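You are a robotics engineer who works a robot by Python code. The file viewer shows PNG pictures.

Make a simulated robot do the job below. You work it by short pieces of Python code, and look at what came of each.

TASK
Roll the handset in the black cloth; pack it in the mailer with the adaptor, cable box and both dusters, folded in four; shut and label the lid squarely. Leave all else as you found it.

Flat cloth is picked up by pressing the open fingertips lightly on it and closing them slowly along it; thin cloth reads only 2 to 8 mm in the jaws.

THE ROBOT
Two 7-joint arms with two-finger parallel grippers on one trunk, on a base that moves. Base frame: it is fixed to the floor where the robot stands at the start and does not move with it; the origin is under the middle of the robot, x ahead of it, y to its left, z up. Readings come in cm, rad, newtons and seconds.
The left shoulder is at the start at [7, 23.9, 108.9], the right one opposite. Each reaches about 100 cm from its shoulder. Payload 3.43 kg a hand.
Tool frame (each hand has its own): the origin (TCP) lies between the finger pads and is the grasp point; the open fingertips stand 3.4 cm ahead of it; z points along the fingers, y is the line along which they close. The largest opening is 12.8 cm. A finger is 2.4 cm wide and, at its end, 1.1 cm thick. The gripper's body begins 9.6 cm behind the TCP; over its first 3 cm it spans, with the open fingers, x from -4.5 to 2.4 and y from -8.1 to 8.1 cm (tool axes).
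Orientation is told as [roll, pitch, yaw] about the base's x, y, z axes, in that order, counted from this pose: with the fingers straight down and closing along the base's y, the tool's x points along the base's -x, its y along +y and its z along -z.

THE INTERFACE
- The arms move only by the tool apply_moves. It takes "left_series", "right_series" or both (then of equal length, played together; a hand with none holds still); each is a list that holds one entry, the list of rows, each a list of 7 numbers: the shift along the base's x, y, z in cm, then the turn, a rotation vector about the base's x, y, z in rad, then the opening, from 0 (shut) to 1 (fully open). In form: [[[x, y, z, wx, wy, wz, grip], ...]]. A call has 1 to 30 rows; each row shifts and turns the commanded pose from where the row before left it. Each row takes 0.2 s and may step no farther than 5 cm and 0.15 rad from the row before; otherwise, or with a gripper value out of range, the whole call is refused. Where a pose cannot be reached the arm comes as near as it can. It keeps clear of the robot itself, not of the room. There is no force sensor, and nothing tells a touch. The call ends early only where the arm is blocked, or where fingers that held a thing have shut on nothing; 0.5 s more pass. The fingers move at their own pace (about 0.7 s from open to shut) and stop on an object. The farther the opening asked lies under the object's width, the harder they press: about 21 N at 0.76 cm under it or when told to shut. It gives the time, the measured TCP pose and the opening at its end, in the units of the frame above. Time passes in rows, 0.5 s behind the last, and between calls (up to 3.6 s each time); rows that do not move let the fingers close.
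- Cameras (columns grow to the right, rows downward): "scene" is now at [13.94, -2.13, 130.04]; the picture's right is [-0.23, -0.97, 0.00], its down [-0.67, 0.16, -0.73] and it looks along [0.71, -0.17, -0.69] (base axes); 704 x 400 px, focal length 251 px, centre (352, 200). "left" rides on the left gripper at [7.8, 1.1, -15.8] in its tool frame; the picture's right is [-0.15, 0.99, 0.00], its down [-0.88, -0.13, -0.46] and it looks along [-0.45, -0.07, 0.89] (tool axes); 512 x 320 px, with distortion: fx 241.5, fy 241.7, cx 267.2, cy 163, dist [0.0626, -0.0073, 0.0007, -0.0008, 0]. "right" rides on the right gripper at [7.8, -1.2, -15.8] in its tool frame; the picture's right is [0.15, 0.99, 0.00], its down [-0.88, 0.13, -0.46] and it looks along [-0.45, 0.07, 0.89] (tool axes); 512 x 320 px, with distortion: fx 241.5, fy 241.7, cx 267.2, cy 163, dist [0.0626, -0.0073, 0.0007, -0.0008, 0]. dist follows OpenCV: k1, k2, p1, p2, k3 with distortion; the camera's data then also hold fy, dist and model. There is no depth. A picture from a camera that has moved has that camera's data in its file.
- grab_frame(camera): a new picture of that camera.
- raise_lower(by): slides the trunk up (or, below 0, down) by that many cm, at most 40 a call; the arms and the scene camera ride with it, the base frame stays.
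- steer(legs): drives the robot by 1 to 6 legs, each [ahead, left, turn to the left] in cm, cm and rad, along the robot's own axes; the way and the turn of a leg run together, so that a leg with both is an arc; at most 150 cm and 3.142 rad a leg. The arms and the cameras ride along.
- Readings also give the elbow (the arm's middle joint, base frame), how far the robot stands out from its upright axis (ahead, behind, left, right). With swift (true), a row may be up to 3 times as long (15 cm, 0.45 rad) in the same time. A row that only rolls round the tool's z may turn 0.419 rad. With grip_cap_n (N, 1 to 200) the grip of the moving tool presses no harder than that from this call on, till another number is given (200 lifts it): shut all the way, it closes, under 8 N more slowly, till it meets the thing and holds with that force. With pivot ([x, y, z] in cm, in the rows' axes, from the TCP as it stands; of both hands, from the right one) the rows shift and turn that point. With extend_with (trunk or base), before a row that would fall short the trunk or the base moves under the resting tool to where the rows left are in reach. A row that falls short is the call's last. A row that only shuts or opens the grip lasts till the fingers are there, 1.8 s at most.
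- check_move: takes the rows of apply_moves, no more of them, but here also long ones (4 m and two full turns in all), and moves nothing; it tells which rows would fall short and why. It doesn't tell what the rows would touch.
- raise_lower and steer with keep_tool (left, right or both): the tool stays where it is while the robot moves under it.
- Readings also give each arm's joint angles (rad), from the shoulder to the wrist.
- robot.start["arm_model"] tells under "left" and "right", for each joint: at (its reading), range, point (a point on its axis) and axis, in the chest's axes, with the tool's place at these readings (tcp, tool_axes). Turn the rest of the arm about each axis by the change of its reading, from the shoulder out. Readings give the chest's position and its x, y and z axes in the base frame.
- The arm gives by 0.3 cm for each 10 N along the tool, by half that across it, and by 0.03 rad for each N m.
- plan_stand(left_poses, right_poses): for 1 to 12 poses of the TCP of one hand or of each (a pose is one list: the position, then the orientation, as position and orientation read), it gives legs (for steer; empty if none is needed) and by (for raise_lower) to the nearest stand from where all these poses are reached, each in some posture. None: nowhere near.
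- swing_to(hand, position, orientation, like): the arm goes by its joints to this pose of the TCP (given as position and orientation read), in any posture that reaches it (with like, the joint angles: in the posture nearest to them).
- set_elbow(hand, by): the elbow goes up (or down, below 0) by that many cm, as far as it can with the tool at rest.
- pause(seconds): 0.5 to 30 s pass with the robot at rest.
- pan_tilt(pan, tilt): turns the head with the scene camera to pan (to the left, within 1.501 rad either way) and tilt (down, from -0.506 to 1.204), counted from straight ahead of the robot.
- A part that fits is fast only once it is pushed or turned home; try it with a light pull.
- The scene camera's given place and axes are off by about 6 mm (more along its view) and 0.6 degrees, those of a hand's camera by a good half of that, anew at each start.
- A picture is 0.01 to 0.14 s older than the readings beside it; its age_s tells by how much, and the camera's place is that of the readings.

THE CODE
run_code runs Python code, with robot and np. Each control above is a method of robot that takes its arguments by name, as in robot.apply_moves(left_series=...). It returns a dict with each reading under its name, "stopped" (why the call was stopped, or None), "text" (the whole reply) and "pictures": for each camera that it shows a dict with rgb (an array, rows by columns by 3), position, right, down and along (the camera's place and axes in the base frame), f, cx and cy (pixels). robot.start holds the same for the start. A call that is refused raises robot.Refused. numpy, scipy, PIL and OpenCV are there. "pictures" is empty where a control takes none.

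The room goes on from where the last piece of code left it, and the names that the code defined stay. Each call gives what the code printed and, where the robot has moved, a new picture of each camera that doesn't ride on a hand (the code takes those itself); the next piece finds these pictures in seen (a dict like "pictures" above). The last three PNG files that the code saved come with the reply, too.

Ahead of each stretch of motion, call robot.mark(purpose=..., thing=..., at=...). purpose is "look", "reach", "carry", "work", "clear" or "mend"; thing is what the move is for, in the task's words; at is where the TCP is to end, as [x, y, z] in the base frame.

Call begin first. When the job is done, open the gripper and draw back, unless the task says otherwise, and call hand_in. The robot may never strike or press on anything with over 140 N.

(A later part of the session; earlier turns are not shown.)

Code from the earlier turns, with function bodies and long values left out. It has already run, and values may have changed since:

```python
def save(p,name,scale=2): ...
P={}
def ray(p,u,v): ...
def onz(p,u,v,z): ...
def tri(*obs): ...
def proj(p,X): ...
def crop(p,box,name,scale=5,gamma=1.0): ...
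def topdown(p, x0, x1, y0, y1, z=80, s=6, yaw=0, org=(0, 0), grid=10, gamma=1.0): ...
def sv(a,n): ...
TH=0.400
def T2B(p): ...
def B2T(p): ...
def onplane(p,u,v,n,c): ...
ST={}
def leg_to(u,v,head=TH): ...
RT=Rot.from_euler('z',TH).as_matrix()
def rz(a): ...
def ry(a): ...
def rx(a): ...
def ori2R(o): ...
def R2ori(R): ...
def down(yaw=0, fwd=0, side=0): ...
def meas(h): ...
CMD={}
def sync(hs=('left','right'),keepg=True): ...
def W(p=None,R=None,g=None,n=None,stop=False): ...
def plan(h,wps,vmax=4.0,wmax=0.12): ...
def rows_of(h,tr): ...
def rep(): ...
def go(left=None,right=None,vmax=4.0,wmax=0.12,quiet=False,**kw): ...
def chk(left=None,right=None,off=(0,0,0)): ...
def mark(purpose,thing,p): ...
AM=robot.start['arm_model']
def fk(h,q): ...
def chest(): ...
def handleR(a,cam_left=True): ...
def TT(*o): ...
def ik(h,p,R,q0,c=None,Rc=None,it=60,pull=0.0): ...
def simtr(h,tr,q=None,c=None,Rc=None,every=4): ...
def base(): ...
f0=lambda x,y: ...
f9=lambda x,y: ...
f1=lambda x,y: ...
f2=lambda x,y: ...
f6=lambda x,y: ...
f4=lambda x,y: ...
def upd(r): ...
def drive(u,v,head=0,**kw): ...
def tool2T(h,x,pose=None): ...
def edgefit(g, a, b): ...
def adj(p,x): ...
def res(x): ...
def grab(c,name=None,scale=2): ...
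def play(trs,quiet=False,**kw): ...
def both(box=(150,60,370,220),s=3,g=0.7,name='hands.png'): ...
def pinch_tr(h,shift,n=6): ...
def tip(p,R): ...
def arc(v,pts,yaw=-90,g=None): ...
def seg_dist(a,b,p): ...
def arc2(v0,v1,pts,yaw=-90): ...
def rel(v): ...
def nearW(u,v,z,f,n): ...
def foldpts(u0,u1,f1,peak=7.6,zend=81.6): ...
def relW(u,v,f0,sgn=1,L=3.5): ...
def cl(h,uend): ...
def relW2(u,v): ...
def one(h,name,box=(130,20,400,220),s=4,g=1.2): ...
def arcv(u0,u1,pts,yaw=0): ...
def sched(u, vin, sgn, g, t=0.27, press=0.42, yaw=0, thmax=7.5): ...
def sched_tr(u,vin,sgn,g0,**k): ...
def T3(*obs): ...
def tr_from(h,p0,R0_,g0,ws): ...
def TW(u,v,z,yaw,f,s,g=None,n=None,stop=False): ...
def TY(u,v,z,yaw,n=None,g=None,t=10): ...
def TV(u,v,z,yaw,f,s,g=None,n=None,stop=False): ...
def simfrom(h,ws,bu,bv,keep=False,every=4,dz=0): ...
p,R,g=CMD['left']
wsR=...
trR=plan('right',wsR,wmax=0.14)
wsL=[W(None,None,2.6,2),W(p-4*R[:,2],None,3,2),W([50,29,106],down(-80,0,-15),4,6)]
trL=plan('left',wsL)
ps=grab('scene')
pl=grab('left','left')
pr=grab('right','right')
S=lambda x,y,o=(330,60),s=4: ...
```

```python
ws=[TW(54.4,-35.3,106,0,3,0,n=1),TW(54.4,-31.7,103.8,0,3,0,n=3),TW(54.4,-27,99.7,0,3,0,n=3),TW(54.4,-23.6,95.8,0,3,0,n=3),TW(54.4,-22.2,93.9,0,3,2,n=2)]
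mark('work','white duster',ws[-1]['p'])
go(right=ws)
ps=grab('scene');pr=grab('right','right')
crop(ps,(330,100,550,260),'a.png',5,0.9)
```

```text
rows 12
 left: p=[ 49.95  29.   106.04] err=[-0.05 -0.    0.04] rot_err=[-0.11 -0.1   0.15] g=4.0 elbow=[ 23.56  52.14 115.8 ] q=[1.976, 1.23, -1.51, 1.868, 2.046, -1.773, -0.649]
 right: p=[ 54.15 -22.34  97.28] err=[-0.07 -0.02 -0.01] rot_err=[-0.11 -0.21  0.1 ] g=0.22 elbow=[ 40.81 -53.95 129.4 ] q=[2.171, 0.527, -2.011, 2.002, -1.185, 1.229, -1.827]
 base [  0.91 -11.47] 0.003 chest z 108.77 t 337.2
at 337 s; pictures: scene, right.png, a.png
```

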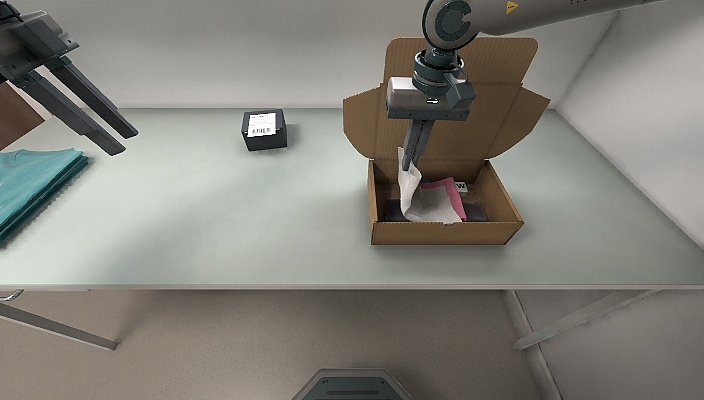

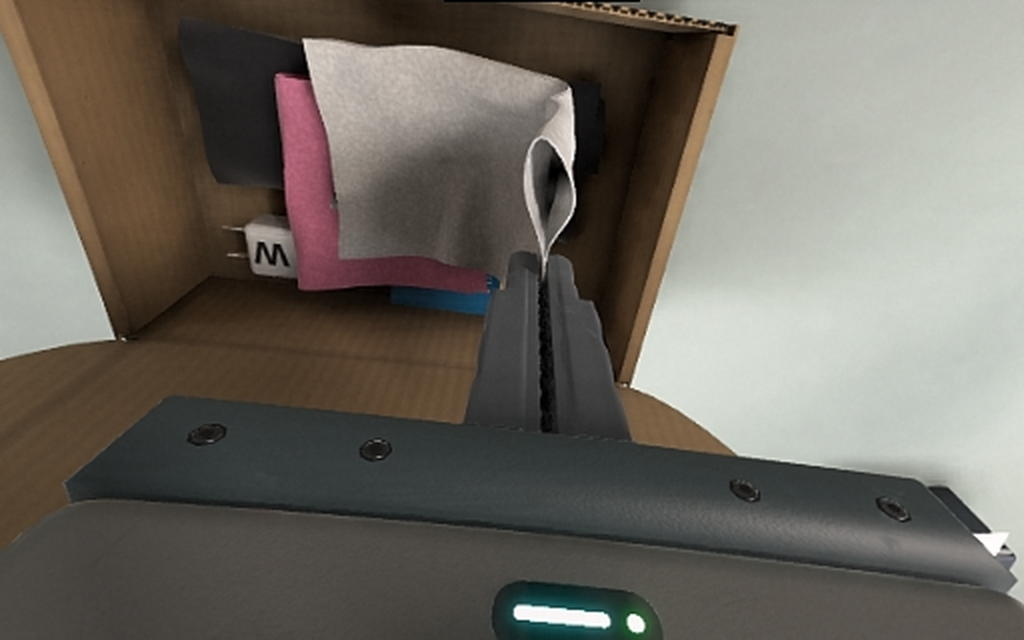

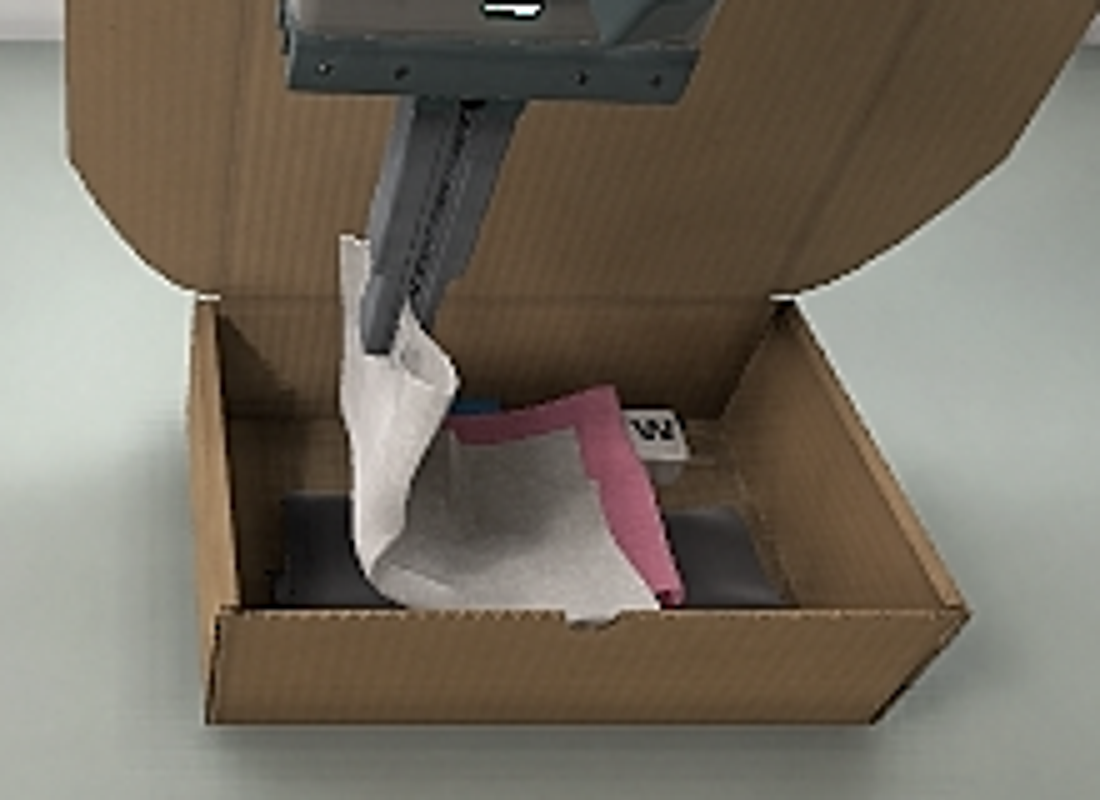

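```python
S=lambda x,y,o=(330,100),s=5:(ps,o[0]+x/s,o[1]+y/s)
print('far end',TT(S(574,425),(pr,170.5,129.5)))
print('near end z83.5',B2T(onz(pr,151.5,19.5,83.5)),B2T(onz(pr,151.5,19.5,84.5)))
print('spine mid',B2T(onz(pr,220,23,83.3)),B2T(onz(pr,285,42,83.5)))
print('spine top',TT(S(458,380),(pr,269,69)))
print('pink far',TT(S(610,387),(pr,150,144)))
sv(topdown(pr,42,66,-42,-16,83.7,34,yaw=TH,grid=2,gamma=0.9),'a.png')
crop(pr,(130,0,310,160),'b.png',6,0.9)
```

```text
far end (array([ 58.89, -33.59,  84.32]), array([0.36, 0.36]))
near end z83.5 [ 47.63 -34.57  83.5 ] [ 47.56 -34.2   84.5 ]
spine mid [ 46.83 -27.87  83.3 ] [ 47.5  -20.94  83.5 ]
spine top (array([ 48.02, -23.22,  97.54]), array([0.22, 0.22]))
pink far (array([ 60.99, -35.86,  84.89]), array([0.26, 0.26]))
at 337 s; pictures: a.png, b.png
```

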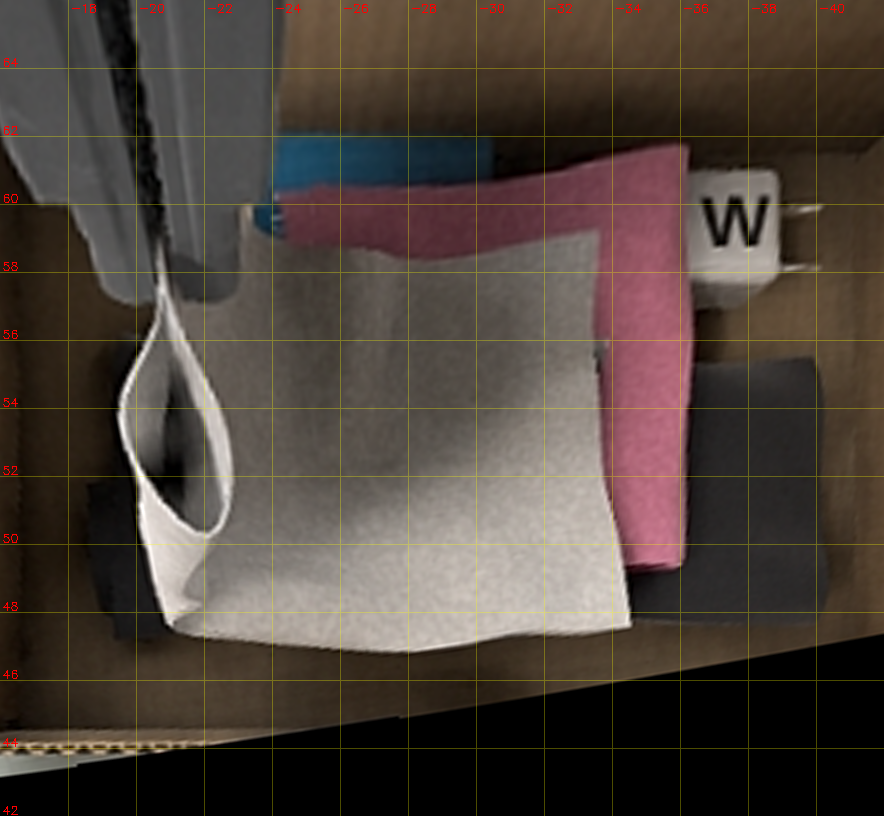

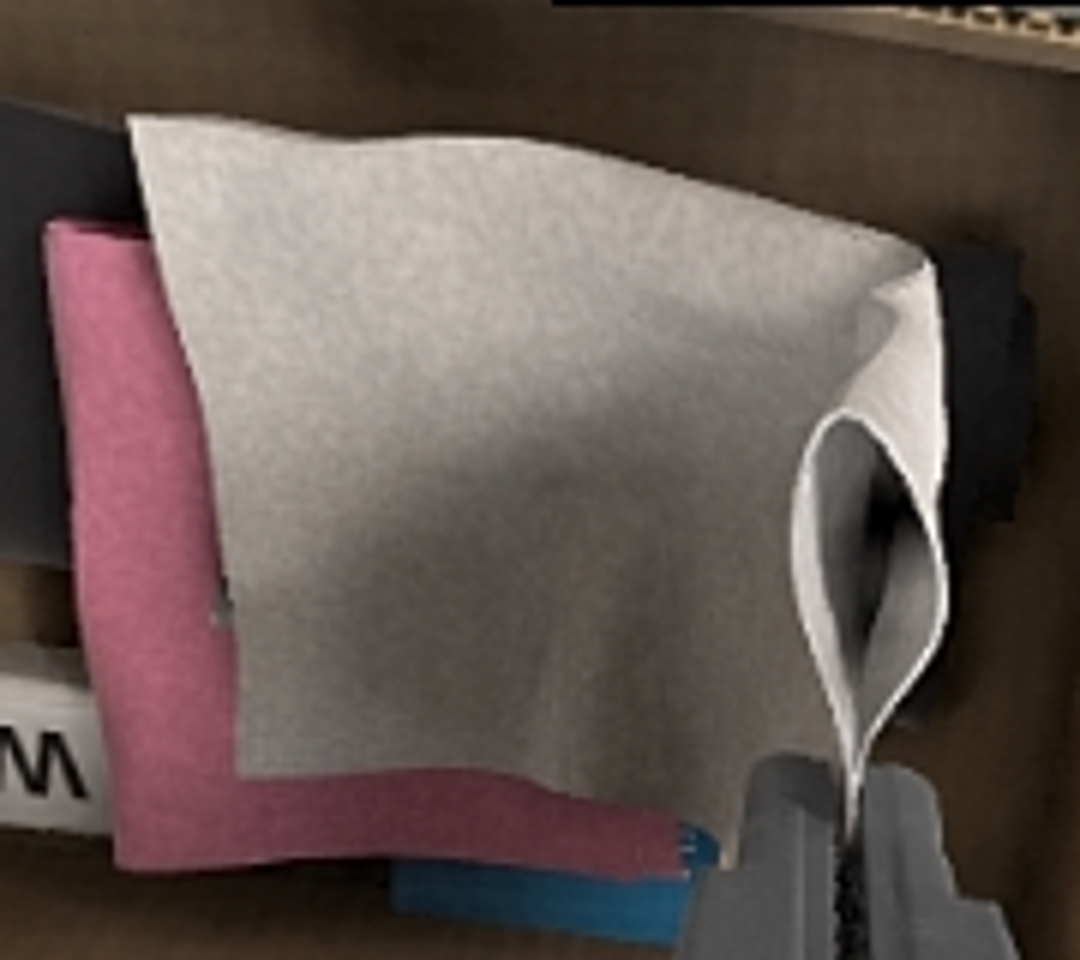

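```python
ws=[TV(54.2,-25.2,92.7,1,3,11,n=2),TV(54,-28.2,90.6,2,3,22,n=2),TV(53.8,-30.3,88,3,3,33,n=2),TV(53.7,-31.2,85.8,3,3,40,n=3)]
simtr('right',plan('right',ws))
mark('work','white duster',ws[-1]['p'])
go(right=ws)
ps=grab('scene');pr=grab('right','right')
crop(ps,(330,100,550,260),'a.png',5,0.9);crop(pr,(190,40,370,220),'b.png',6,0.8)
```

```text
0 [ 54.14 -23.84  96.8 ] [ 2.15  0.6  -2.01  2.02 -1.19  1.19 -1.88] 0.0 0.0 el [ 40.06 -56.54 127.87] wr [ 52.93 -26.21 120.23]
4 [ 53.78 -31.04  92.24] [ 1.97  0.99 -1.97  2.06 -1.14  0.99 -2.25] 0.0 0.0 el [ 32.9  -68.89 117.81] wr [ 53.05 -42.16 113.04]
8 [ 53.64 -33.39  88.4 ] [ 1.8   1.12 -1.94  2.01 -1.    0.87 -2.54] 0.0 0.0 el [ 29.57 -71.97 112.64] wr [ 53.2  -48.58 106.45]
rows 9
 left: p=[ 49.96  28.91 106.06] err=[-0.04 -0.09  0.06] rot_err=[-0.02  0.02  0.12] g=4.0 elbow=[ 23.56  52.14 115.8 ] q=[1.974, 1.232, -1.51, 1.866, 2.046, -1.772, -0.651]
 right: p=[ 53.58 -33.54  88.42] err=[-0.06 -0.15  0.02] rot_err=[-0.04 -0.22  0.02] g=0.22 elbow=[ 29.22 -72.39 112.4 ] q=[1.792, 1.129, -1.92, 2.028, -1.021, 0.88, -2.525]
 base [  0.91 -11.47] 0.003 chest z 108.83 t 339.5
at 339 s; pictures: scene, right.png, a.png, b.png
```

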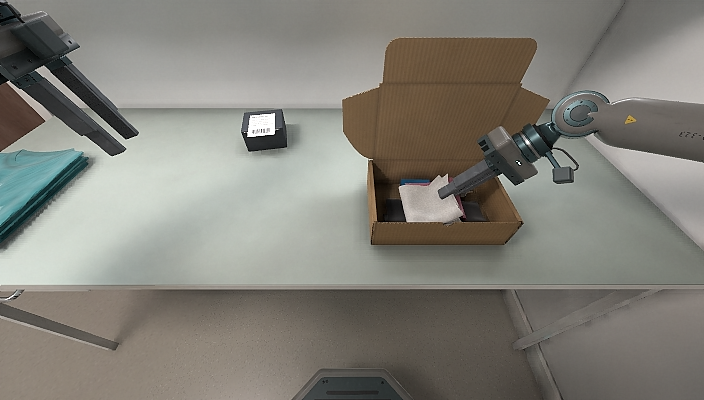

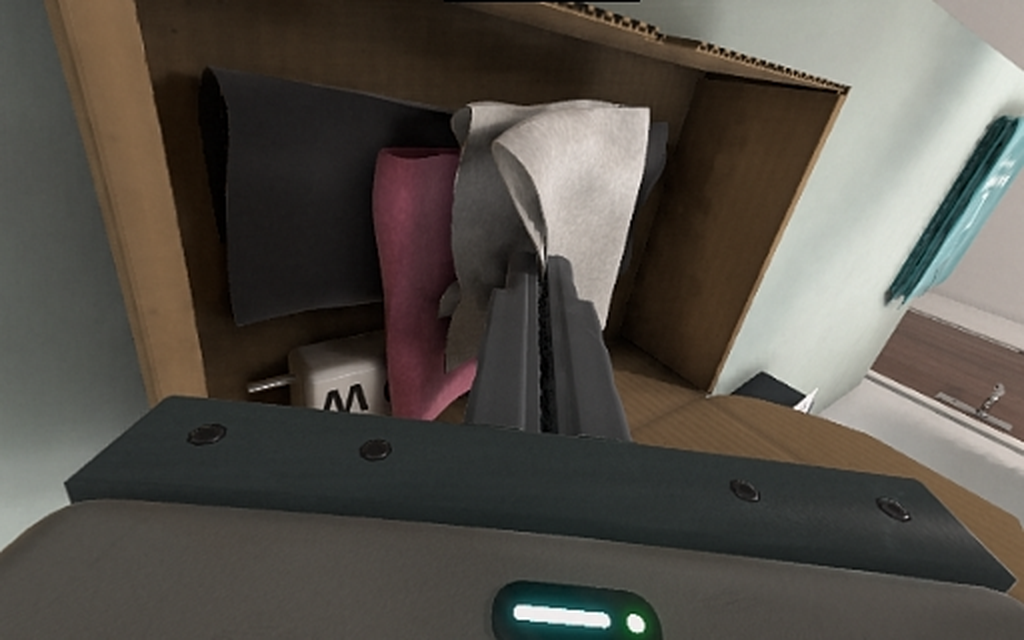

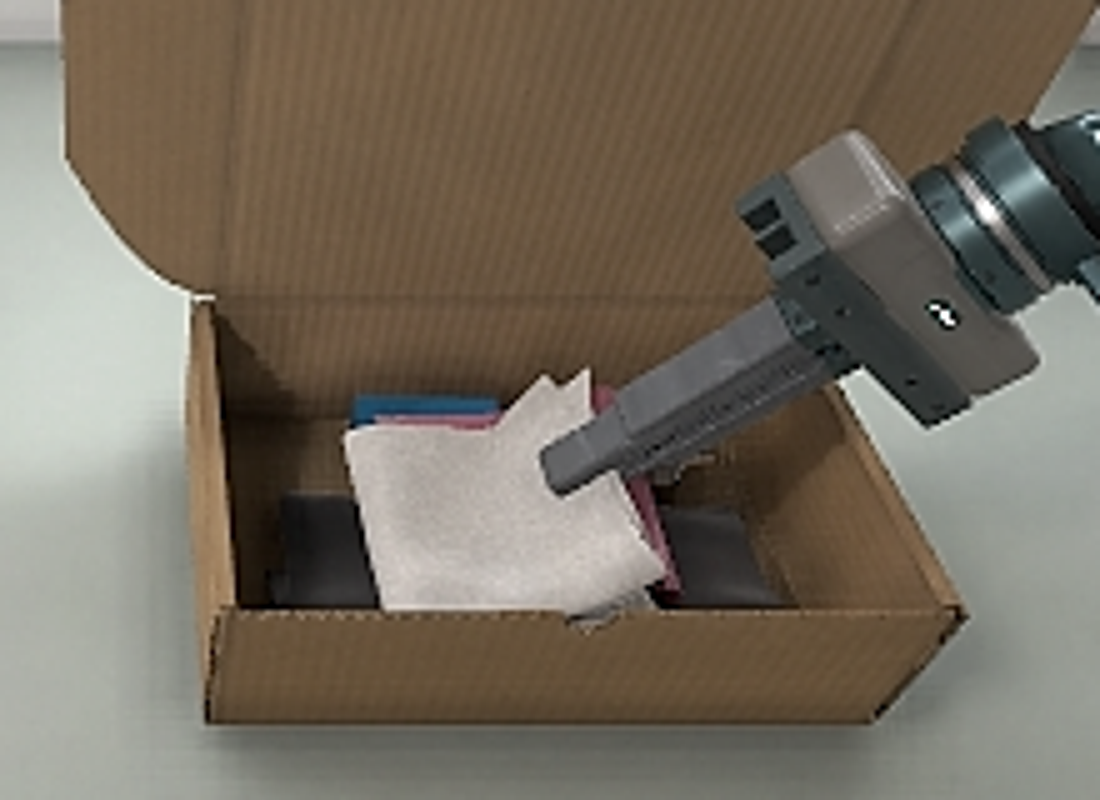

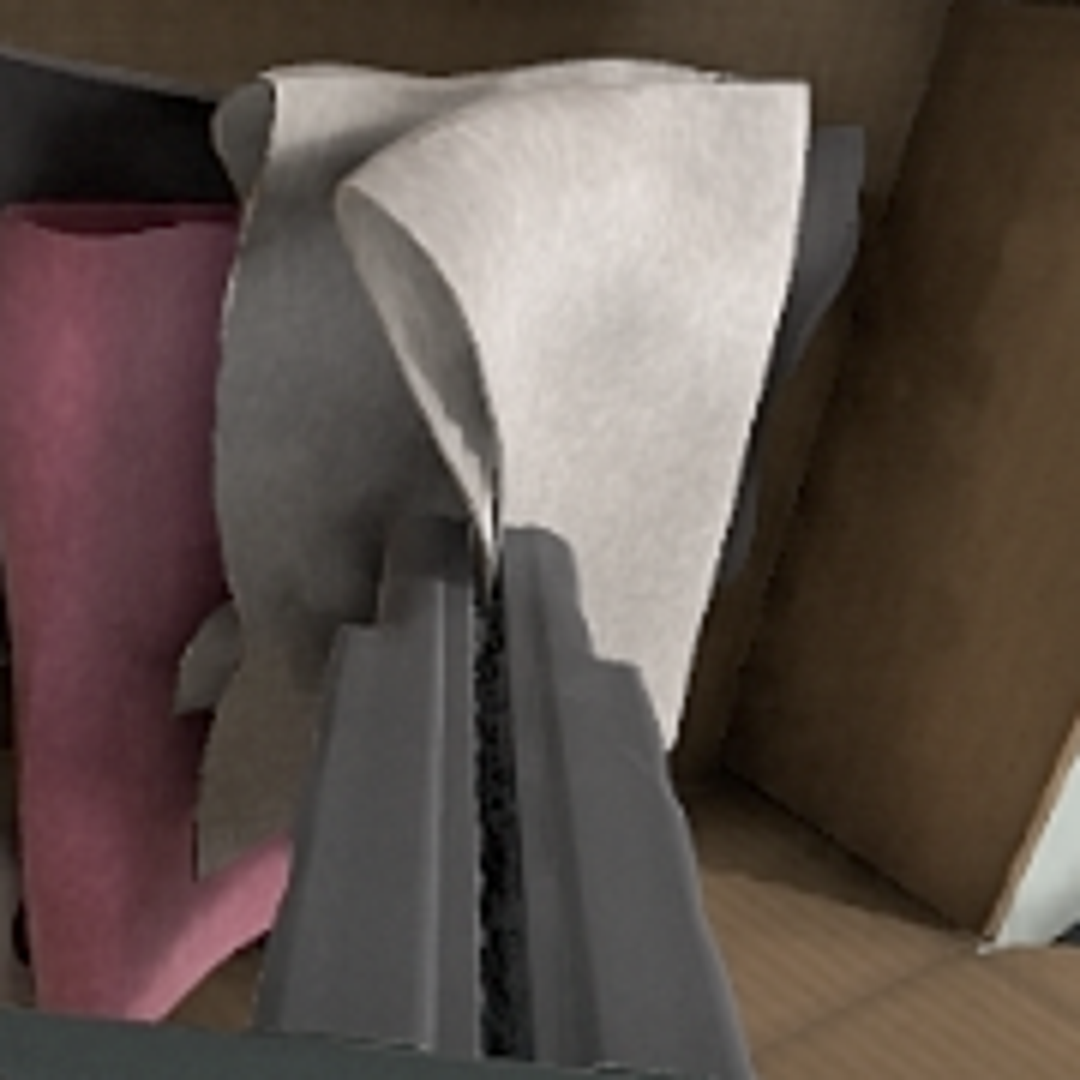

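```python
P['w_s2']=ps
crop(P['scene'],(325,55,595,310),'a.png',4,0.7)
crop(P['w_r'],(110,120,500,250),'b.png',3,0.7)
crop(P['w_s2'],(330,25,560,255),'c.png',4,0.7)
```

```text
at 339 s; pictures: a.png, b.png, c.png
```

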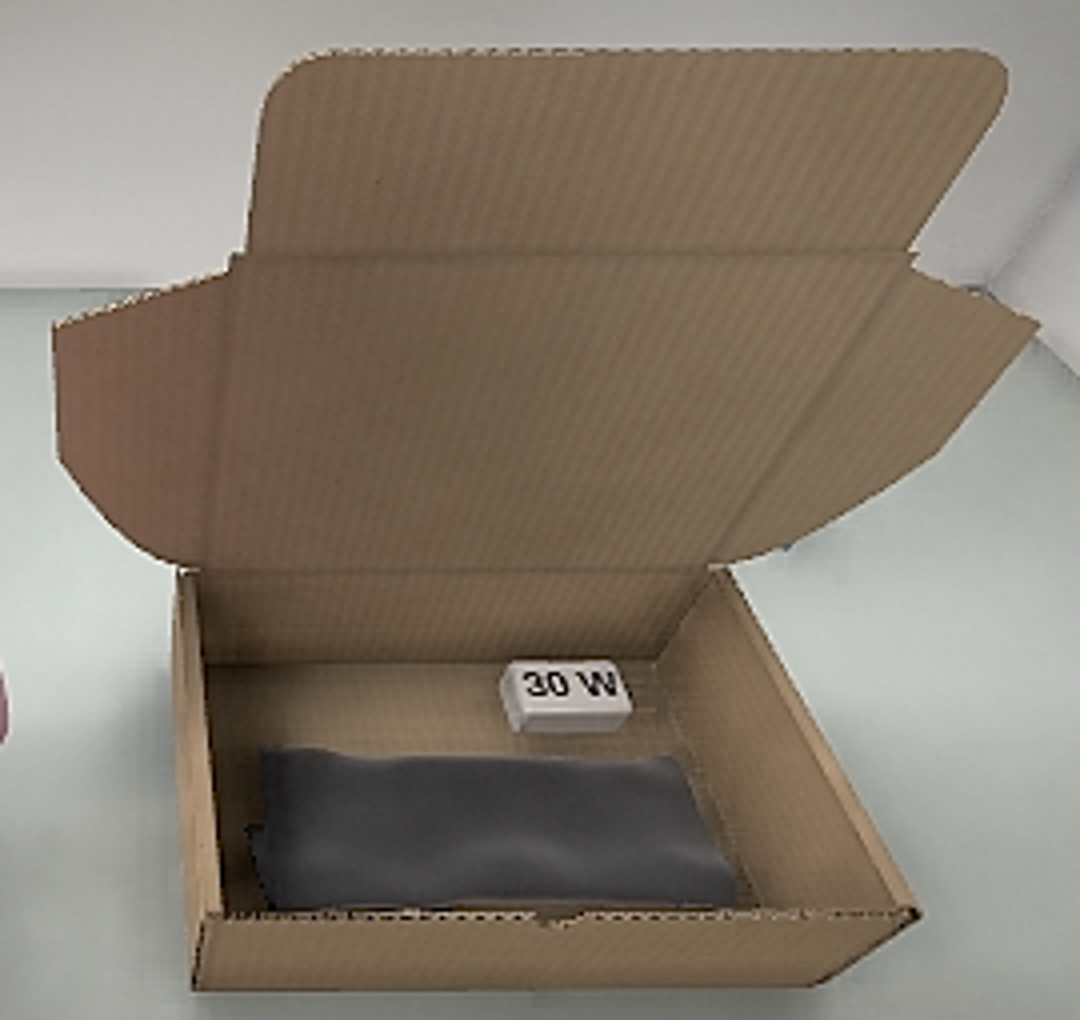

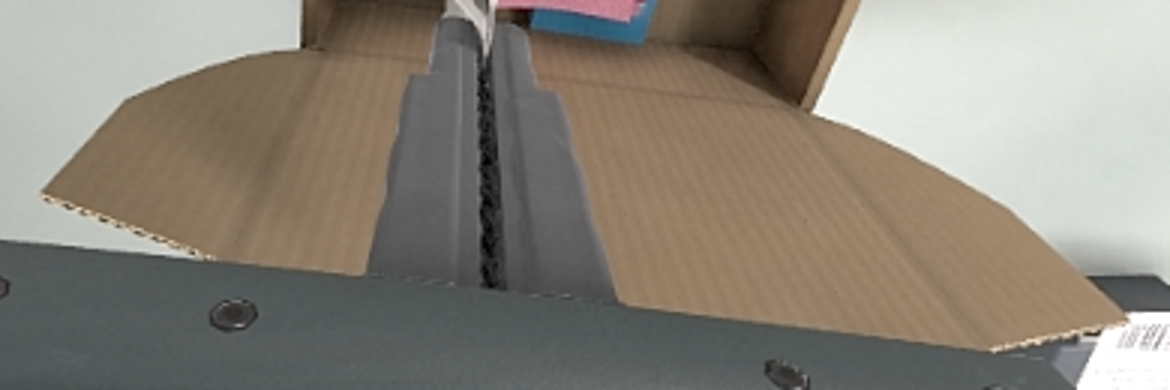

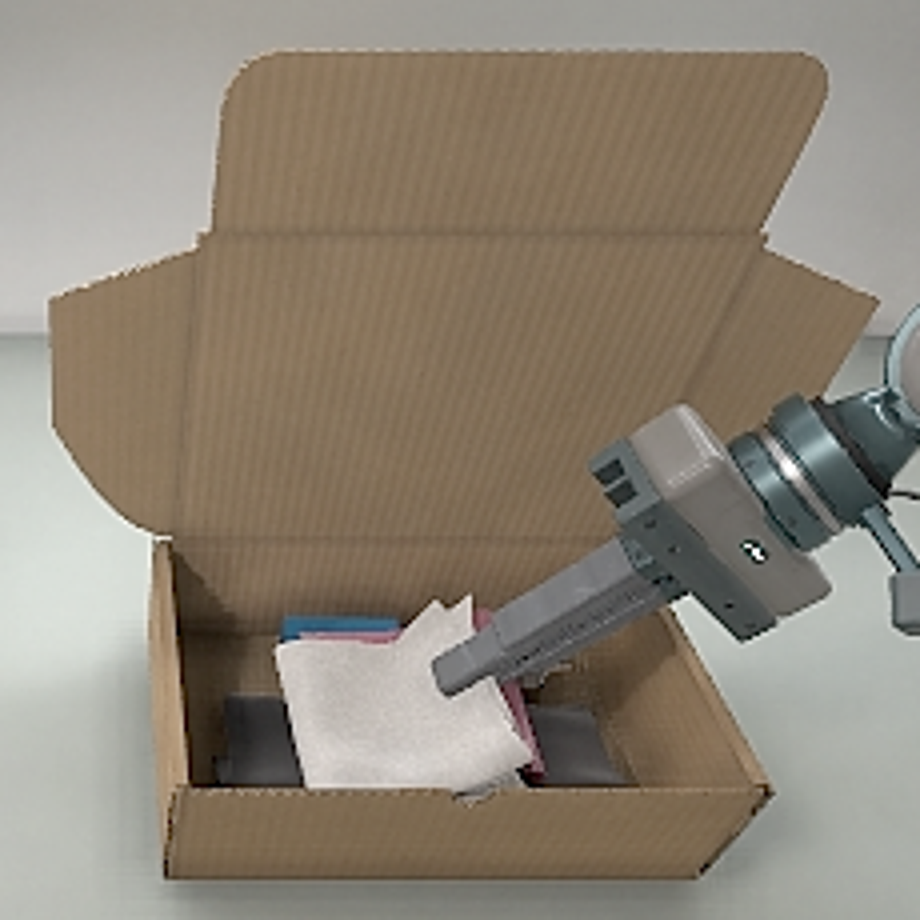

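```python
from scipy.optimize import least_squares
def lidF(M,al=None):
    al=np.radians(M['al'] if al is None else al)
    Rz=rz(M['yaw']);H=np.array([M['uh'],M['vc'],M['zh']])
    es=Rz@np.array([-np.cos(al),0,np.sin(al)]);ed=Rz@np.array([-np.sin(al),0,-np.cos(al)]);ev=Rz@np.array([0,1.,0])
    return H,es,ed,ev
def lidP(M,s,d,y,al=None):
    H,es,ed,ev=lidF(M,al);return H+s*es+d*ed+y*ev
def wingP(M,sg,s,r,ph=None,al=None):
    ph=np.radians((M['pl'] if sg>0 else M['pr']) if ph is None else ph)
    return lidP(M,s,r*np.sin(ph),sg*(M['wh']+r*np.cos(ph)),al)
def flapP(M,r,y,ps_=None,al=None):
    a=np.radians(M['ps'] if ps_ is None else ps_);return lidP(M,M['L']+r*np.cos(a),r*np.sin(a),y,al)
def boxP(M,du,y,z):
    p=np.array([M['uh'],M['vc'],0])+rz(M['yaw'])@np.array([-du,y,0]);p[2]=z;return p
M0=dict(uh=63.5,vc=-30.1,zh=88.4,yaw=0,al=94,L=19,wp=13.8,wh=13.5,wf=13.3,D=7.5,pl=15,pr=15,s1=15.8,s2=8.5,ps=0,Lf=7.7,B=19.3,wo=15,zt=88.3)
A=lambda x,y:(P['scene'],325+x/4-.5+.5,55+y/4);B=lambda x,y:(P['w_r'],110+x/3,120+y/3);C=lambda x,y:(P['w_s2'],330+x/4,25+y/4)
pts=[(lambda M:lidP(M,M['L'],0,M['wp']),[A(232,254),C(199,233)]),(lambda M:lidP(M,M['L'],0,-M['wp']),[A(917,252),C(767,233)]),
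(lambda M:lidP(M,M['L'],0,M['wf']),[A(247,253),C(212,232)]),(lambda M:lidP(M,M['L'],0,-M['wf']),[A(908,251),C(760,232)]),
(lambda M:wingP(M,1,M['s1'],M['D']),[A(54,327),B(1130,320),C(50,302)]),(lambda M:wingP(M,1,M['s2'],M['D']),[A(59,457),B(1007,207),C(53,426)]),
(lambda M:wingP(M,-1,M['s1'],M['D']),[A(1041,322),B(42,194),C(880,301)]),(lambda M:wingP(M,-1,M['s2'],M['D']),[A(937,455),B(124,101)]),
(lambda M:lidP(M,0,0,M['wh']),[A(204,571),B(795,106),C(177,539)]),(lambda M:lidP(M,0,0,-M['wh']),[A(701,569),B(319,50)]),
(lambda M:boxP(M,M['B'],M['wo'],80),[A(193,990),C(166,879)]),(lambda M:boxP(M,M['B'],-M['wo'],80),[A(814,985),C(699,879)]),
(lambda M:boxP(M,M['B'],M['wo'],M['zt']),[A(203,918),C(174,790)]),(lambda M:boxP(M,M['B'],-M['wo'],M['zt']),[A(921,914),C(774,790)])]
lines=[(lambda M:(lidP(M,1,0,M['wh']),lidP(M,18,0,M['wh'])),[A(236,268),B(975,335),C(203,250)]),(lambda M:(lidP(M,1,0,-M['wh']),lidP(M,18,0,-M['wh'])),[A(893,265),B(235,255),C(748,250)]),
(lambda M:(flapP(M,M['Lf'],10),flapP(M,M['Lf'],-10)),[A(640,52),C(540,52)])]
def pj(p,X): return proj(p,np.array([T2B(X)]))[0]
def res(x):
    M=dict(zip(M0,x));r=[]
    for f,ob in pts:
        for p,a,b in ob: r+=list(pj(p,f(M))-[a,b])
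    for f,ob in lines:
        for p,a,b in ob:
            q0,q1=[pj(p,X) for X in f(M)];d=(q1-q0)/np.linalg.norm(q1-q0);r.append(np.cross(d,np.array([a,b])-q0))
    r.append((M['Lf']-7.7)*2)
    return np.array(r)
so=least_squares(res,list(M0.values()),loss='soft_l1');M=dict(zip(M0,so.x));print({k:round(v,2) for k,v in M.items()});print(np.round(so.fun,1))
# wing outline
H,es,ed,ev=lidF(M);ph=np.radians(M['pl']);er=ed*np.sin(ph)+ev*np.cos(ph);O=wingP(M,1,0,0);n=np.cross(es,er)
for o in [A(200,566),A(178,565),A(150,552),A(120,530),A(90,497),A(59,457),A(54,327),A(230,270)]:
    oo,dd=ray(*o);oo2=B2T(oo);dd2=RT.T@dd;X=oo2+dd2*((O-oo2)@n)/(dd2@n);print(round((X-O)@es,1),round((X-O)@er,1))
```

```text
{'uh': np.float64(62.94), 'vc': np.float64(-29.74), 'zh': np.float64(89.18), 'yaw': np.float64(0.8), 'al': np.float64(90.33), 'L': np.float64(18.53), 'wp': np.float64(13.63), 'wh': np.float64(13.3), 'wf': np.float64(13.14), 'D': np.float64(7.42), 'pl': np.float64(-1.56), 'pr': np.float64(0.51), 's1': np.float64(15.06), 's2': np.float64(7.84), 'ps': np.float64(2.24), 'Lf': np.float64(7.6), 'B': np.float64(18.83), 'wo': np.float64(14.9), 'zt': np.float64(88.66)}
[-0.2  0.3  0.  -0.2 -0.2 -0.6  0.1 -0.6 -0.9  0.6 -0.7  0.  -1.  -0.3 -0.6 -0.3  0.3  0.5  0.3  0.4  0.5 -0.3  0.5  0.5  0.2  0.3  0.6 -0.1 -1.9
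  0.4 -3.7 -0.2 -1.8 -0.1 -1.8 -0.4 -1.8 -1.   0.4  0.1 -1.4  0.1  0.5 -0.3  0.3 -0.9  0.6 -0.6 -0.8  1.3 -0.9  1.1 -0.7 -0.1 -1.4  0.  -0.1  0.7
 -0.3  0.4 -0.1 -1.2 -0.3 -0.8 -0.6 -0.1 -0.3 -1.  -2.1 -0.7 -0.2  0.2 -0.2]
0.4 0.3
0.5 1.5
1.5 3.0
3.1 4.6
5.4 6.1
8.0 7.5
15.2 7.5
17.9 0.3
at 339 s; pictures: none, as the robot has not moved
```

```python
def wingF(M,sg,ph,al):
    H,es,ed,ev=lidF(M,al);a=np.radians(ph);er=ed*np.sin(a)+sg*ev*np.cos(a);no=-ed*np.cos(a)+sg*ev*np.sin(a)
    return es,er,no
def Lgrip(M,ph,al,s=10.5,r=6.0,lean=30,back=0):
    es,er,no=wingF(M,1,ph,al);l=np.radians(lean)
    z=-(np.cos(l)*es+np.sin(l)*er);x=-np.sin(l)*es+np.cos(l)*er;R=np.stack([x,np.cross(z,x),z],1)
    return tip(wingP(M,1,s,r,ph,al),R)-back*z,R
b0=np.array([0.91,-11.47,0]);c0,Rc=chest()
for (bu,bv,dz,lean) in [(0.91,-11.47,0,30),(0.91,-11.47,15,30),(-8,-11.47,0,30)]:
    print(bu,bv,dz,lean)
    ws=[W(*Lgrip(M,0,90,back=6,lean=lean))]+[W(*Lgrip(M,ph,al,lean=lean)) for ph,al in [(0,90),(30,90),(60,90),(95,90),(95,75),(95,60),(95,45),(95,35)]]
    simfrom('left',ws,bu,bv,every=5,dz=dz)
```

```text
0.91 -11.47 0 30
0 [ 50.72  27.17 106.1 ] [ 1.97  1.19 -1.52  1.86  2.05 -1.74 -0.64] 0.0 0.0 el [ 24.96  51.6  116.21] wr [ 50.68  33.62 128.8 ]
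5 [ 57.75  10.3  107.12] [ 1.9   0.88 -1.5   1.77  2.09 -1.49 -0.54] 0.0 0.0 el [ 35.85  43.96 118.66] wr [ 57.53  20.   128.63]
10 [ 62.6   -5.75 107.82] [ 1.86  0.56 -1.48  1.6   2.07 -1.33 -0.48] 0.0 0.0 el [ 44.11  33.18 119.8 ] wr [ 62.44   6.05 128.25]
15 [ 61.13  -9.37 102.62] [ 1.84  0.55 -1.57  1.78  1.9  -1.14 -0.14] 0.0 0.0 el [ 44.58  32.66 119.18] wr [ 58.67   2.17 123.06]
20 [ 57.72 -10.55 102.62] [ 2.    0.52 -1.7   2.02  1.61 -1.07  0.69] 0.0 0.0 el [ 43.28  31.52 124.48] wr [ 50.04  -1.58 123.06]
25 [ 55.84 -13.43 102.62] [ 2.09  0.35 -1.75  2.07  1.49 -1.21  1.37] 0.0 0.0 el [ 43.97  24.57 129.  ] wr [ 45.03  -8.7  123.06]
30 [ 55.09 -17.23 102.62] [ 2.16  0.1  -1.79  1.93  1.57 -1.4   1.91] 0.0 0.0 el [ 44.05  14.19 131.98] wr [ 43.35 -18.41 123.06]
35 [ 50.12 -17.3   98.12] [ 2.21 -0.12 -1.94  2.27  1.15 -1.57  2.54] 0.0 0.0 el [ 42.58   4.96 132.91] wr [ 30.84 -18.59 111.67]
40 [ 47.53 -17.33  91.71] [ 1.97 -0.4  -2.23  2.31  0.9  -2.01  2.99] 2.1 0.09 el [ 44.11  -6.02 122.14] wr [ 25.95 -18.    96.25]
41 [ 47.35 -17.33  90.6 ] [ 1.91 -0.4  -2.29  2.28  0.87 -2.01  3.  ] 4.1 0.18 el [ 44.95  -5.9  119.77] wr [ 26.56 -17.44  93.85]
0.91 -11.47 15 30
0 [ 50.64  27.36 120.46] [ 1.96  1.2  -1.52  1.86  2.04 -1.73 -0.64] 0.0 0.0 el [ 24.72  51.75 130.92] wr [ 50.61  33.78 143.17]
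5 [ 56.96  12.43 116.23] [ 1.83  0.95 -1.54  1.85  2.02 -1.43 -0.56] 0.0 0.0 el [ 34.26  46.04 130.86] wr [ 56.75  21.78 137.9 ]
10 [ 62.36  -3.62 109.47] [ 1.68  0.65 -1.56  1.74  1.91 -1.17 -0.51] 0.0 0.0 el [ 43.68  36.29 127.69] wr [ 62.2    8.09 129.96]
15 [ 61.89  -9.24 102.62] [ 1.61  0.55 -1.64  1.78  1.73 -1.01 -0.29] 0.0 0.0 el [ 45.88  32.87 124.97] wr [ 60.59   2.49 123.06]
20 [ 58.26 -10.15 102.62] [ 1.68  0.54 -1.74  2.06  1.29 -1.    0.67] 0.0 0.0 el [ 45.91  32.5  127.59] wr [ 51.37  -0.56 123.06]
25 [ 56.03 -12.69 102.62] [ 1.68  0.39 -1.72  2.16  1.08 -1.28  1.35] 0.0 0.0 el [ 48.44  26.43 127.89] wr [ 45.73  -6.93 123.06]
30 [ 55.34 -16.95 102.62] [ 1.67  0.14 -1.7   2.03  1.12 -1.6   1.91] 0.0 0.0 el [ 50.56  15.74 127.79] wr [ 43.53 -17.   123.06]
35 [ 50.96 -17.28  99.19] [ 1.71 -0.07 -1.98  2.2   0.83 -1.8   2.44] 0.0 0.0 el [ 50.19   6.97 128.31] wr [ 32.94 -18.56 114.38]
40 [ 47.83 -17.33  93.26] [ 1.59 -0.4  -2.4   2.13  0.64 -2.01  2.88] 2.6 0.12 el [ 46.6   -5.66 122.24] wr [ 25.19 -18.54  99.46]
42 [ 47.35 -17.33  90.6 ] [ 1.43 -0.4  -2.53  2.03  0.52 -2.01  2.9 ] 6.5 0.29 el [ 45.95  -5.38 115.9 ] wr [ 24.58 -17.64  92.75]
-8 -11.47 0 30
0 [ 42.19  27.36 106.09] [ 1.96  1.19 -1.52  1.84  2.05 -1.74 -0.65] 0.0 0.0 el [ 16.24  51.5  116.25] wr [ 42.16  33.78 128.8 ]
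5 [ 53.01  12.43 107.01] [ 1.88  0.84 -1.51  1.61  2.07 -1.55 -0.64] 0.0 0.0 el [ 28.27  42.75 118.56] wr [ 52.79  21.78 128.68]
10 [ 62.21  -3.62 107.79] [ 1.82  0.46 -1.48  1.24  2.07 -1.44 -0.72] 0.0 0.0 el [ 37.34  29.26 119.08] wr [ 62.05   8.09 128.27]
15 [ 61.89  -9.24 102.62] [ 1.78  0.42 -1.53  1.35  1.99 -1.27 -0.54] 0.0 0.0 el [ 38.51  27.42 117.22] wr [ 60.59   2.49 123.06]
20 [ 58.26 -10.15 102.62] [ 1.91  0.47 -1.69  1.7   1.73 -1.07  0.29] 0.0 0.0 el [ 36.31  29.68 121.82] wr [ 51.37  -0.56 123.06]
25 [ 56.03 -12.69 102.62] [ 2.03  0.36 -1.79  1.82  1.54 -1.11  0.99] 0.0 0.0 el [ 36.16  25.33 126.36] wr [ 45.73  -6.93 123.06]
30 [ 55.34 -16.95 102.62] [ 2.09  0.13 -1.84  1.71  1.53 -1.3   1.59] 0.0 0.0 el [ 36.55  15.45 129.51] wr [ 43.53 -17.   123.06]
35 [ 50.96 -17.28  99.19] [ 2.15  0.01 -1.98  2.03  1.14 -1.39  2.2 ] 0.0 0.0 el [ 35.59  10.65 131.2 ] wr [ 32.94 -18.56 114.38]
40 [ 47.83 -17.33  93.26] [ 2.02 -0.25 -2.22  2.18  0.75 -1.81  2.7 ] 0.0 0.0 el [ 36.69   0.15 124.99] wr [ 25.09 -18.66  99.4 ]
42 [ 47.35 -17.33  90.6 ] [ 1.88 -0.32 -2.33  2.14  0.61 -2.01  2.76] 0.4 0.02 el [ 37.76  -2.55 118.98] wr [ 23.88 -18.68  92.7 ]
at 339 s; pictures: none, as the robot has not moved
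```

```python
def Rpush(M,ph,al,s=12.3,r=5.6,f=5,side=28,gap=0,yaw=0):
    es,er,no=wingF(M,-1,ph,al);R=down(yaw,f,side)
    off=0.15+1.2*abs(no@R[:,0])+1.1*abs(no@R[:,1])+gap
    return tip(wingP(M,-1,s,r,ph,al)+off*no,R),R
def fork(M,psi,al,r,f,y=-3,clr=0.0):
    # returns TCP,R,w ; front finger tip touches flap at r, rear finger clears lid by clr
    R=rz(M['yaw'])@down(-90,f,0);H,es,ed,ev=lidF(M,al);a=np.radians(psi)
    ef=es*np.cos(a)+ed*np.sin(a);nf=es*np.sin(a)-ed*np.cos(a);ey=R[:,1]*np.sign(R[0,1])
    Q=flapP(M,r,y,psi,al)+0.15*nf
    inner=Q+ey*1.1 if ey@nf>0 else Q      # which tip corner touches
    A0=lidP(M,M['L'],0,y,al)-0.15*ed
    w=(clr-(inner-A0)@(-ed))/(ey@(-ed))
    return tip(inner+ey*w/2,R),R,w
for psi,al,r,f in [(0,38,5.5,-10),(30,38,5.3,-8),(60,38,4.8,0),(85,38,4,8),(110,38,3.3,17),(110,22,3.3,33),(104,12,3.3,40)]:
    print(psi,al,fork(M,psi,al,r,f,clr=0.3 if psi<100 else 0)[::2])
def scan(h,ws,bu,bv,dz):
    off=np.array([bu,bv,0])-b0; off[2]=dz
    p,R,g=CMD[h];q=ST[h+'_joint angles'];t=tr_from(h,p+off,R,g,ws);rg=np.array(AM[h]['range'])
    E=0;mg=9;ev=0;ez=999;eu=0;jm=None
    for p,R,g in t[3:]:
        q,ep,er,pts=ik(h,p,R,q,c0+off,Rc);E=max(E,ep+er*10);m=np.minimum(q-rg[:,0],rg[:,1]-q)
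        if m.min()<mg: mg=m.min();jm=m.argmin()+1
        ev=min(ev,pts[3][1]);ez=min(ez,pts[3][2]);eu=max(eu,pts[3][0])
    return f'{h} E{E:.1f} mg{mg:.2f}(j{jm}) elv{ev:.0f} elz{ez:.0f} elu{eu:.0f}'
wl=[W(*Lgrip(M,0,90,back=6))]+[W(*Lgrip(M,ph,al)) for ph,al in [(0,90),(30,90),(60,90),(95,90),(95,75),(95,60),(95,45),(95,38)]]
wr=[W([50,-50,98],down(0,3,35))]+[W(*Rpush(M,ph,al)) for ph,al in [(0,90),(30,90),(60,90),(95,90),(95,60),(95,38)]]+[W([46,-48,108],down(-40,0,15))]+[W(*fork(M,*a)) for a in [(0,38,5.5,-10),(60,38,4.8,0),(110,38,3.3,17),(110,22,3.3,33),(104,12,3.3,40)]]
for bu,bv,dz in [(-5,-17,0),(-8,-17,0),(-8,-20,0),(-8,-17,8),(-10,-17,8),(-5,-20,8),(-8,-22,8),(-3,-17,-6)]:
    print(bu,bv,dz,scan('left',wl,bu,bv,dz),scan('right',wr,bu,bv,dz))
```

```text
0 38 (array([ 45.59, -32.99, 107.28]), np.float64(-0.4609836595431412))
30 38 (array([ 47.11, -32.97, 104.34]), np.float64(4.840192378864644))
60 38 (array([ 47.56, -32.96, 102.32]), np.float64(7.361061427090459))
85 38 (array([ 48.11, -32.95, 101.55]), np.float64(6.146893900314114))
110 38 (array([ 48.15, -32.95, 101.33]), np.float64(4.031350093203604))
110 22 (array([ 45.38, -32.99,  96.77]), np.float64(4.0313500932036))
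104 12 (array([ 44.29, -33.01,  93.71]), np.float64(4.299768963231347))
-5 -17 0 left E1.9 mg0.00(j6) elv-6 elz117 elu41 right E5.1 mg0.00(j4) elv-80 elz114 elu33
-8 -17 0 left E0.1 mg0.00(j6) elv-3 elz116 elu39 right E0.3 mg0.00(j4) elv-79 elz115 elu30
-8 -20 0 left E0.7 mg0.00(j6) elv-4 elz116 elu39 right E0.0 mg0.02(j4) elv-81 elz115 elu31
-8 -17 8 left E2.3 mg0.00(j6) elv-3 elz120 elu41 right E0.0 mg0.00(j4) elv-79 elz121 elu35
-10 -17 8 left E0.7 mg0.00(j6) elv-1 elz120 elu39 right E0.0 mg0.06(j4) elv-78 elz121 elu32
-5 -20 8 left E5.4 mg0.00(j6) elv-7 elz120 elu44 right E3.0 mg0.00(j4) elv-81 elz122 elu40
-8 -22 8 left E3.4 mg0.00(j6) elv-4 elz120 elu41 right E0.0 mg0.05(j4) elv-81 elz122 elu37
-3 -17 -6 left E0.4 mg0.00(j6) elv-6 elz113 elu41 right E6.2 mg0.00(j4) elv-80 elz109 elu31
at 339 s; pictures: none, as the robot has not moved
```

```python
LG=lambda ph,al,back=0:Lgrip(M,ph,al,s=10.5,r=6.3,lean=25,back=back)
wl=[W(*LG(0,90,6))]+[W(*LG(ph,al)) for ph,al in [(0,90),(30,90),(60,86),(95,78),(95,60),(95,45),(95,38)]]
wr=[W([54,-52,100],down(0,3,35))]+[W(*Rpush(M,ph,al,f=f,side=sd,yaw=yw)) for ph,al,f,sd,yw in [(0,90,5,25,0),(30,90,5,25,0),(60,86,6,25,0),(95,78,10,25,0),(95,60,5,25,-15),(95,38,0,25,-40)]]+[W([49,-46,108],down(-70,-5,12))]+[W(*fork(M,*a)[:2]) for a in [(0,38,5.5,-12),(60,38,4.8,0),(110,38,3.3,15),(110,22,3.3,27),(104,12,3.3,33)]]
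for bu,bv,dz in [(-7,-17,0),(-9,-17,0),(-9,-15,0),(-11,-17,0),(-9,-17,-5),(-9,-17,5),(-9,-12,0),(-11,-14,0)]:
    print(bu,bv,dz,scan('left',wl,bu,bv,dz),scan('right',wr,bu,bv,dz))
simfrom('right',wr,-9,-16,every=5);simfrom('left',wl,-9,-16,every=5)
```

```text
-7 -17 0 left E0.0 mg0.07(j6) elv-3 elz117 elu40 right E0.0 mg0.06(j4) elv-79 elz115 elu30
-9 -17 0 left E0.0 mg0.12(j6) elv-1 elz117 elu38 right E0.0 mg0.12(j4) elv-78 elz115 elu30
-9 -15 0 left E0.0 mg0.12(j6) elv-1 elz118 elu38 right E0.0 mg0.11(j4) elv-77 elz114 elu29
-11 -17 0 left E0.0 mg0.14(j6) elv0 elz117 elu37 right E0.0 mg0.16(j7) elv-78 elz114 elu29
-9 -17 -5 left E0.0 mg0.18(j6) elv-0 elz114 elu37 right E0.0 mg0.15(j4) elv-78 elz110 elu30
-9 -17 5 left E0.0 mg0.06(j6) elv-1 elz120 elu40 right E0.0 mg0.11(j4) elv-78 elz118 elu31
-9 -12 0 left E0.0 mg0.14(j6) elv-0 elz118 elu38 right E0.0 mg0.10(j4) elv-74 elz114 elu29
-11 -14 0 left E0.0 mg0.15(j6) elv0 elz117 elu36 right E0.0 mg0.12(j7) elv-75 elz114 elu29
0 [ 44.55 -39.36  89.43] [ 1.8   1.13 -1.91  1.98 -0.99  0.93 -2.56] 0.0 0.0 el [ 19.24 -76.84 112.68] wr [ 44.04 -54.43 107.58]
5 [ 52.11 -51.33  98.47] [ 1.92  1.11 -1.84  1.56 -0.86  1.32 -2.76] 0.0 0.0 el [ 19.21 -76.47 115.46] wr [ 51.03 -65.21 117.52]
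10 [ 64.26 -50.05 104.54] [ 1.94  0.76 -1.81  1.07 -0.96  1.5  -2.81] 0.0 0.0 el [ 29.54 -66.71 120.26] wr [ 62.21 -59.99 125.85]
15 [ 56.05 -46.74 103.76] [ 2.01  0.95 -1.82  1.55 -1.03  1.34 -2.54] 0.0 0.0 el [ 23.52 -72.49 119.95] wr [ 52.97 -56.63 124.96]
20 [ 51.26 -45.6   98.93] [ 2.01  1.02 -1.89  1.73 -1.04  1.27 -2.13] 0.0 0.0 el [ 21.54 -74.28 118.76] wr [ 49.61 -55.48 120.29]
25 [ 49.74 -45.86  96.26] [ 2.03  1.   -1.98  1.74 -1.01  1.28 -1.73] 0.0 0.0 el [ 21.9  -73.94 119.1 ] wr [ 49.88 -54.98 118.02]
30 [ 49. -46. 108.] [ 2.26  0.84 -2.03  1.6  -0.91  1.58 -1.25] 0.0 0.0 el [ 23.03 -69.44 127.29] wr [ 51.06 -50.89 130.99]
35 [ 45.39 -32.99 107.3 ] [ 2.3   0.52 -2.1   1.67 -0.8   1.56 -0.66] 0.0 0.0 el [ 28.17 -58.33 133.34] wr [ 50.3  -32.93 130.37]
40 [ 48.17 -32.95 101.69] [ 2.34  0.58 -2.17  1.95 -1.18  1.18 -0.44] 0.0 0.0 el [ 26.48 -60.62 133.49] wr [ 44.03 -33.01 124.92]
45 [ 45.35 -32.99  95.1 ] [ 2.33  0.59 -2.3   2.36 -1.88  1.01  0.21] 0.0 0.0 el [ 26.49 -61.31 132.86] wr [ 33.35 -33.16 115.41]
46 [ 44.98 -33.    93.88] [ 2.3   0.59 -2.3   2.4  -2.    1.05  0.3 ] 0.0 0.0 el [ 27.36 -61.34 131.78] wr [ 32.15 -33.17 113.67]
0 [ 41.37  22.85 106.13] [ 1.96  1.18 -1.52  1.84  2.04 -1.75 -0.65] 0.0 0.0 el [ 15.41  46.89 116.32] wr [ 41.35  29.19 128.86]
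5 [ 53.98   7.89 107.36] [ 1.89  0.79 -1.52  1.53  2.05 -1.59 -0.68] 0.0 0.0 el [ 28.65  36.58 119.17] wr [ 53.82  16.43 129.36]
10 [ 62.61  -6.18 108.19] [ 1.85  0.43 -1.5   1.15  2.04 -1.53 -0.77] 0.0 0.0 el [ 36.6   23.39 120.11] wr [ 62.47   3.8  129.58]
15 [ 61.19  -9.33 102.76] [ 1.81  0.46 -1.56  1.37  1.95 -1.33 -0.45] 0.0 0.0 el [ 36.47  24.86 118.33] wr [ 59.12   0.43 124.14]
20 [ 57.48 -10.54 102.68] [ 1.93  0.51 -1.69  1.7   1.73 -1.17  0.34] 0.0 0.0 el [ 34.42  26.81 122.1 ] wr [ 50.47  -2.9  123.88]
25 [ 54.64 -13.34 102.14] [ 2.02  0.42 -1.78  1.88  1.49 -1.19  1.08] 0.0 0.0 el [ 34.48  23.21 125.92] wr [ 43.66  -9.16 122.61]
30 [ 52.88 -17.07 101.18] [ 2.06  0.24 -1.83  1.92  1.34 -1.35  1.74] 0.0 0.0 el [ 35.68  15.53 128.12] wr [ 39.03 -17.19 120.29]
35 [ 49.3  -17.31  97.08] [ 2.04  0.11 -1.98  2.19  0.94 -1.55  2.28] 0.0 0.0 el [ 36.76  10.25 127.2 ] wr [ 30.01 -18.44 110.64]
40 [ 47.32 -17.34  91.46] [ 1.95 -0.17 -2.31  2.26  0.61 -1.89  2.73] 0.0 0.0 el [ 37.61  -1.01 122.51] wr [ 24.36 -18.52  96.8 ]
at 339 s; pictures: none, as the robot has not moved
```

```python
p,R,g=CMD['right']
ws=[W(p+[0,-0.1,0.4],None,2.4,3),W(p-4.5*R[:,2]+[0,-0.9,0.2],None,2.6,3),W([55,-46,100],down(0,3,32),0,5)]
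mark('clear','white duster',ws[-1]['p'])
go(right=ws,quiet=True)
ps=grab('scene');pr=grab('right','right');P['f_r']=pr
crop(ps,(330,100,550,260),'a.png',5,0.9)
sv(topdown(pr,42,66,-42,-16,85,34,yaw=TH,grid=2,gamma=0.9),'b.png')
```

```text
at 343 s; pictures: scene, right.png, a.png, b.png
```

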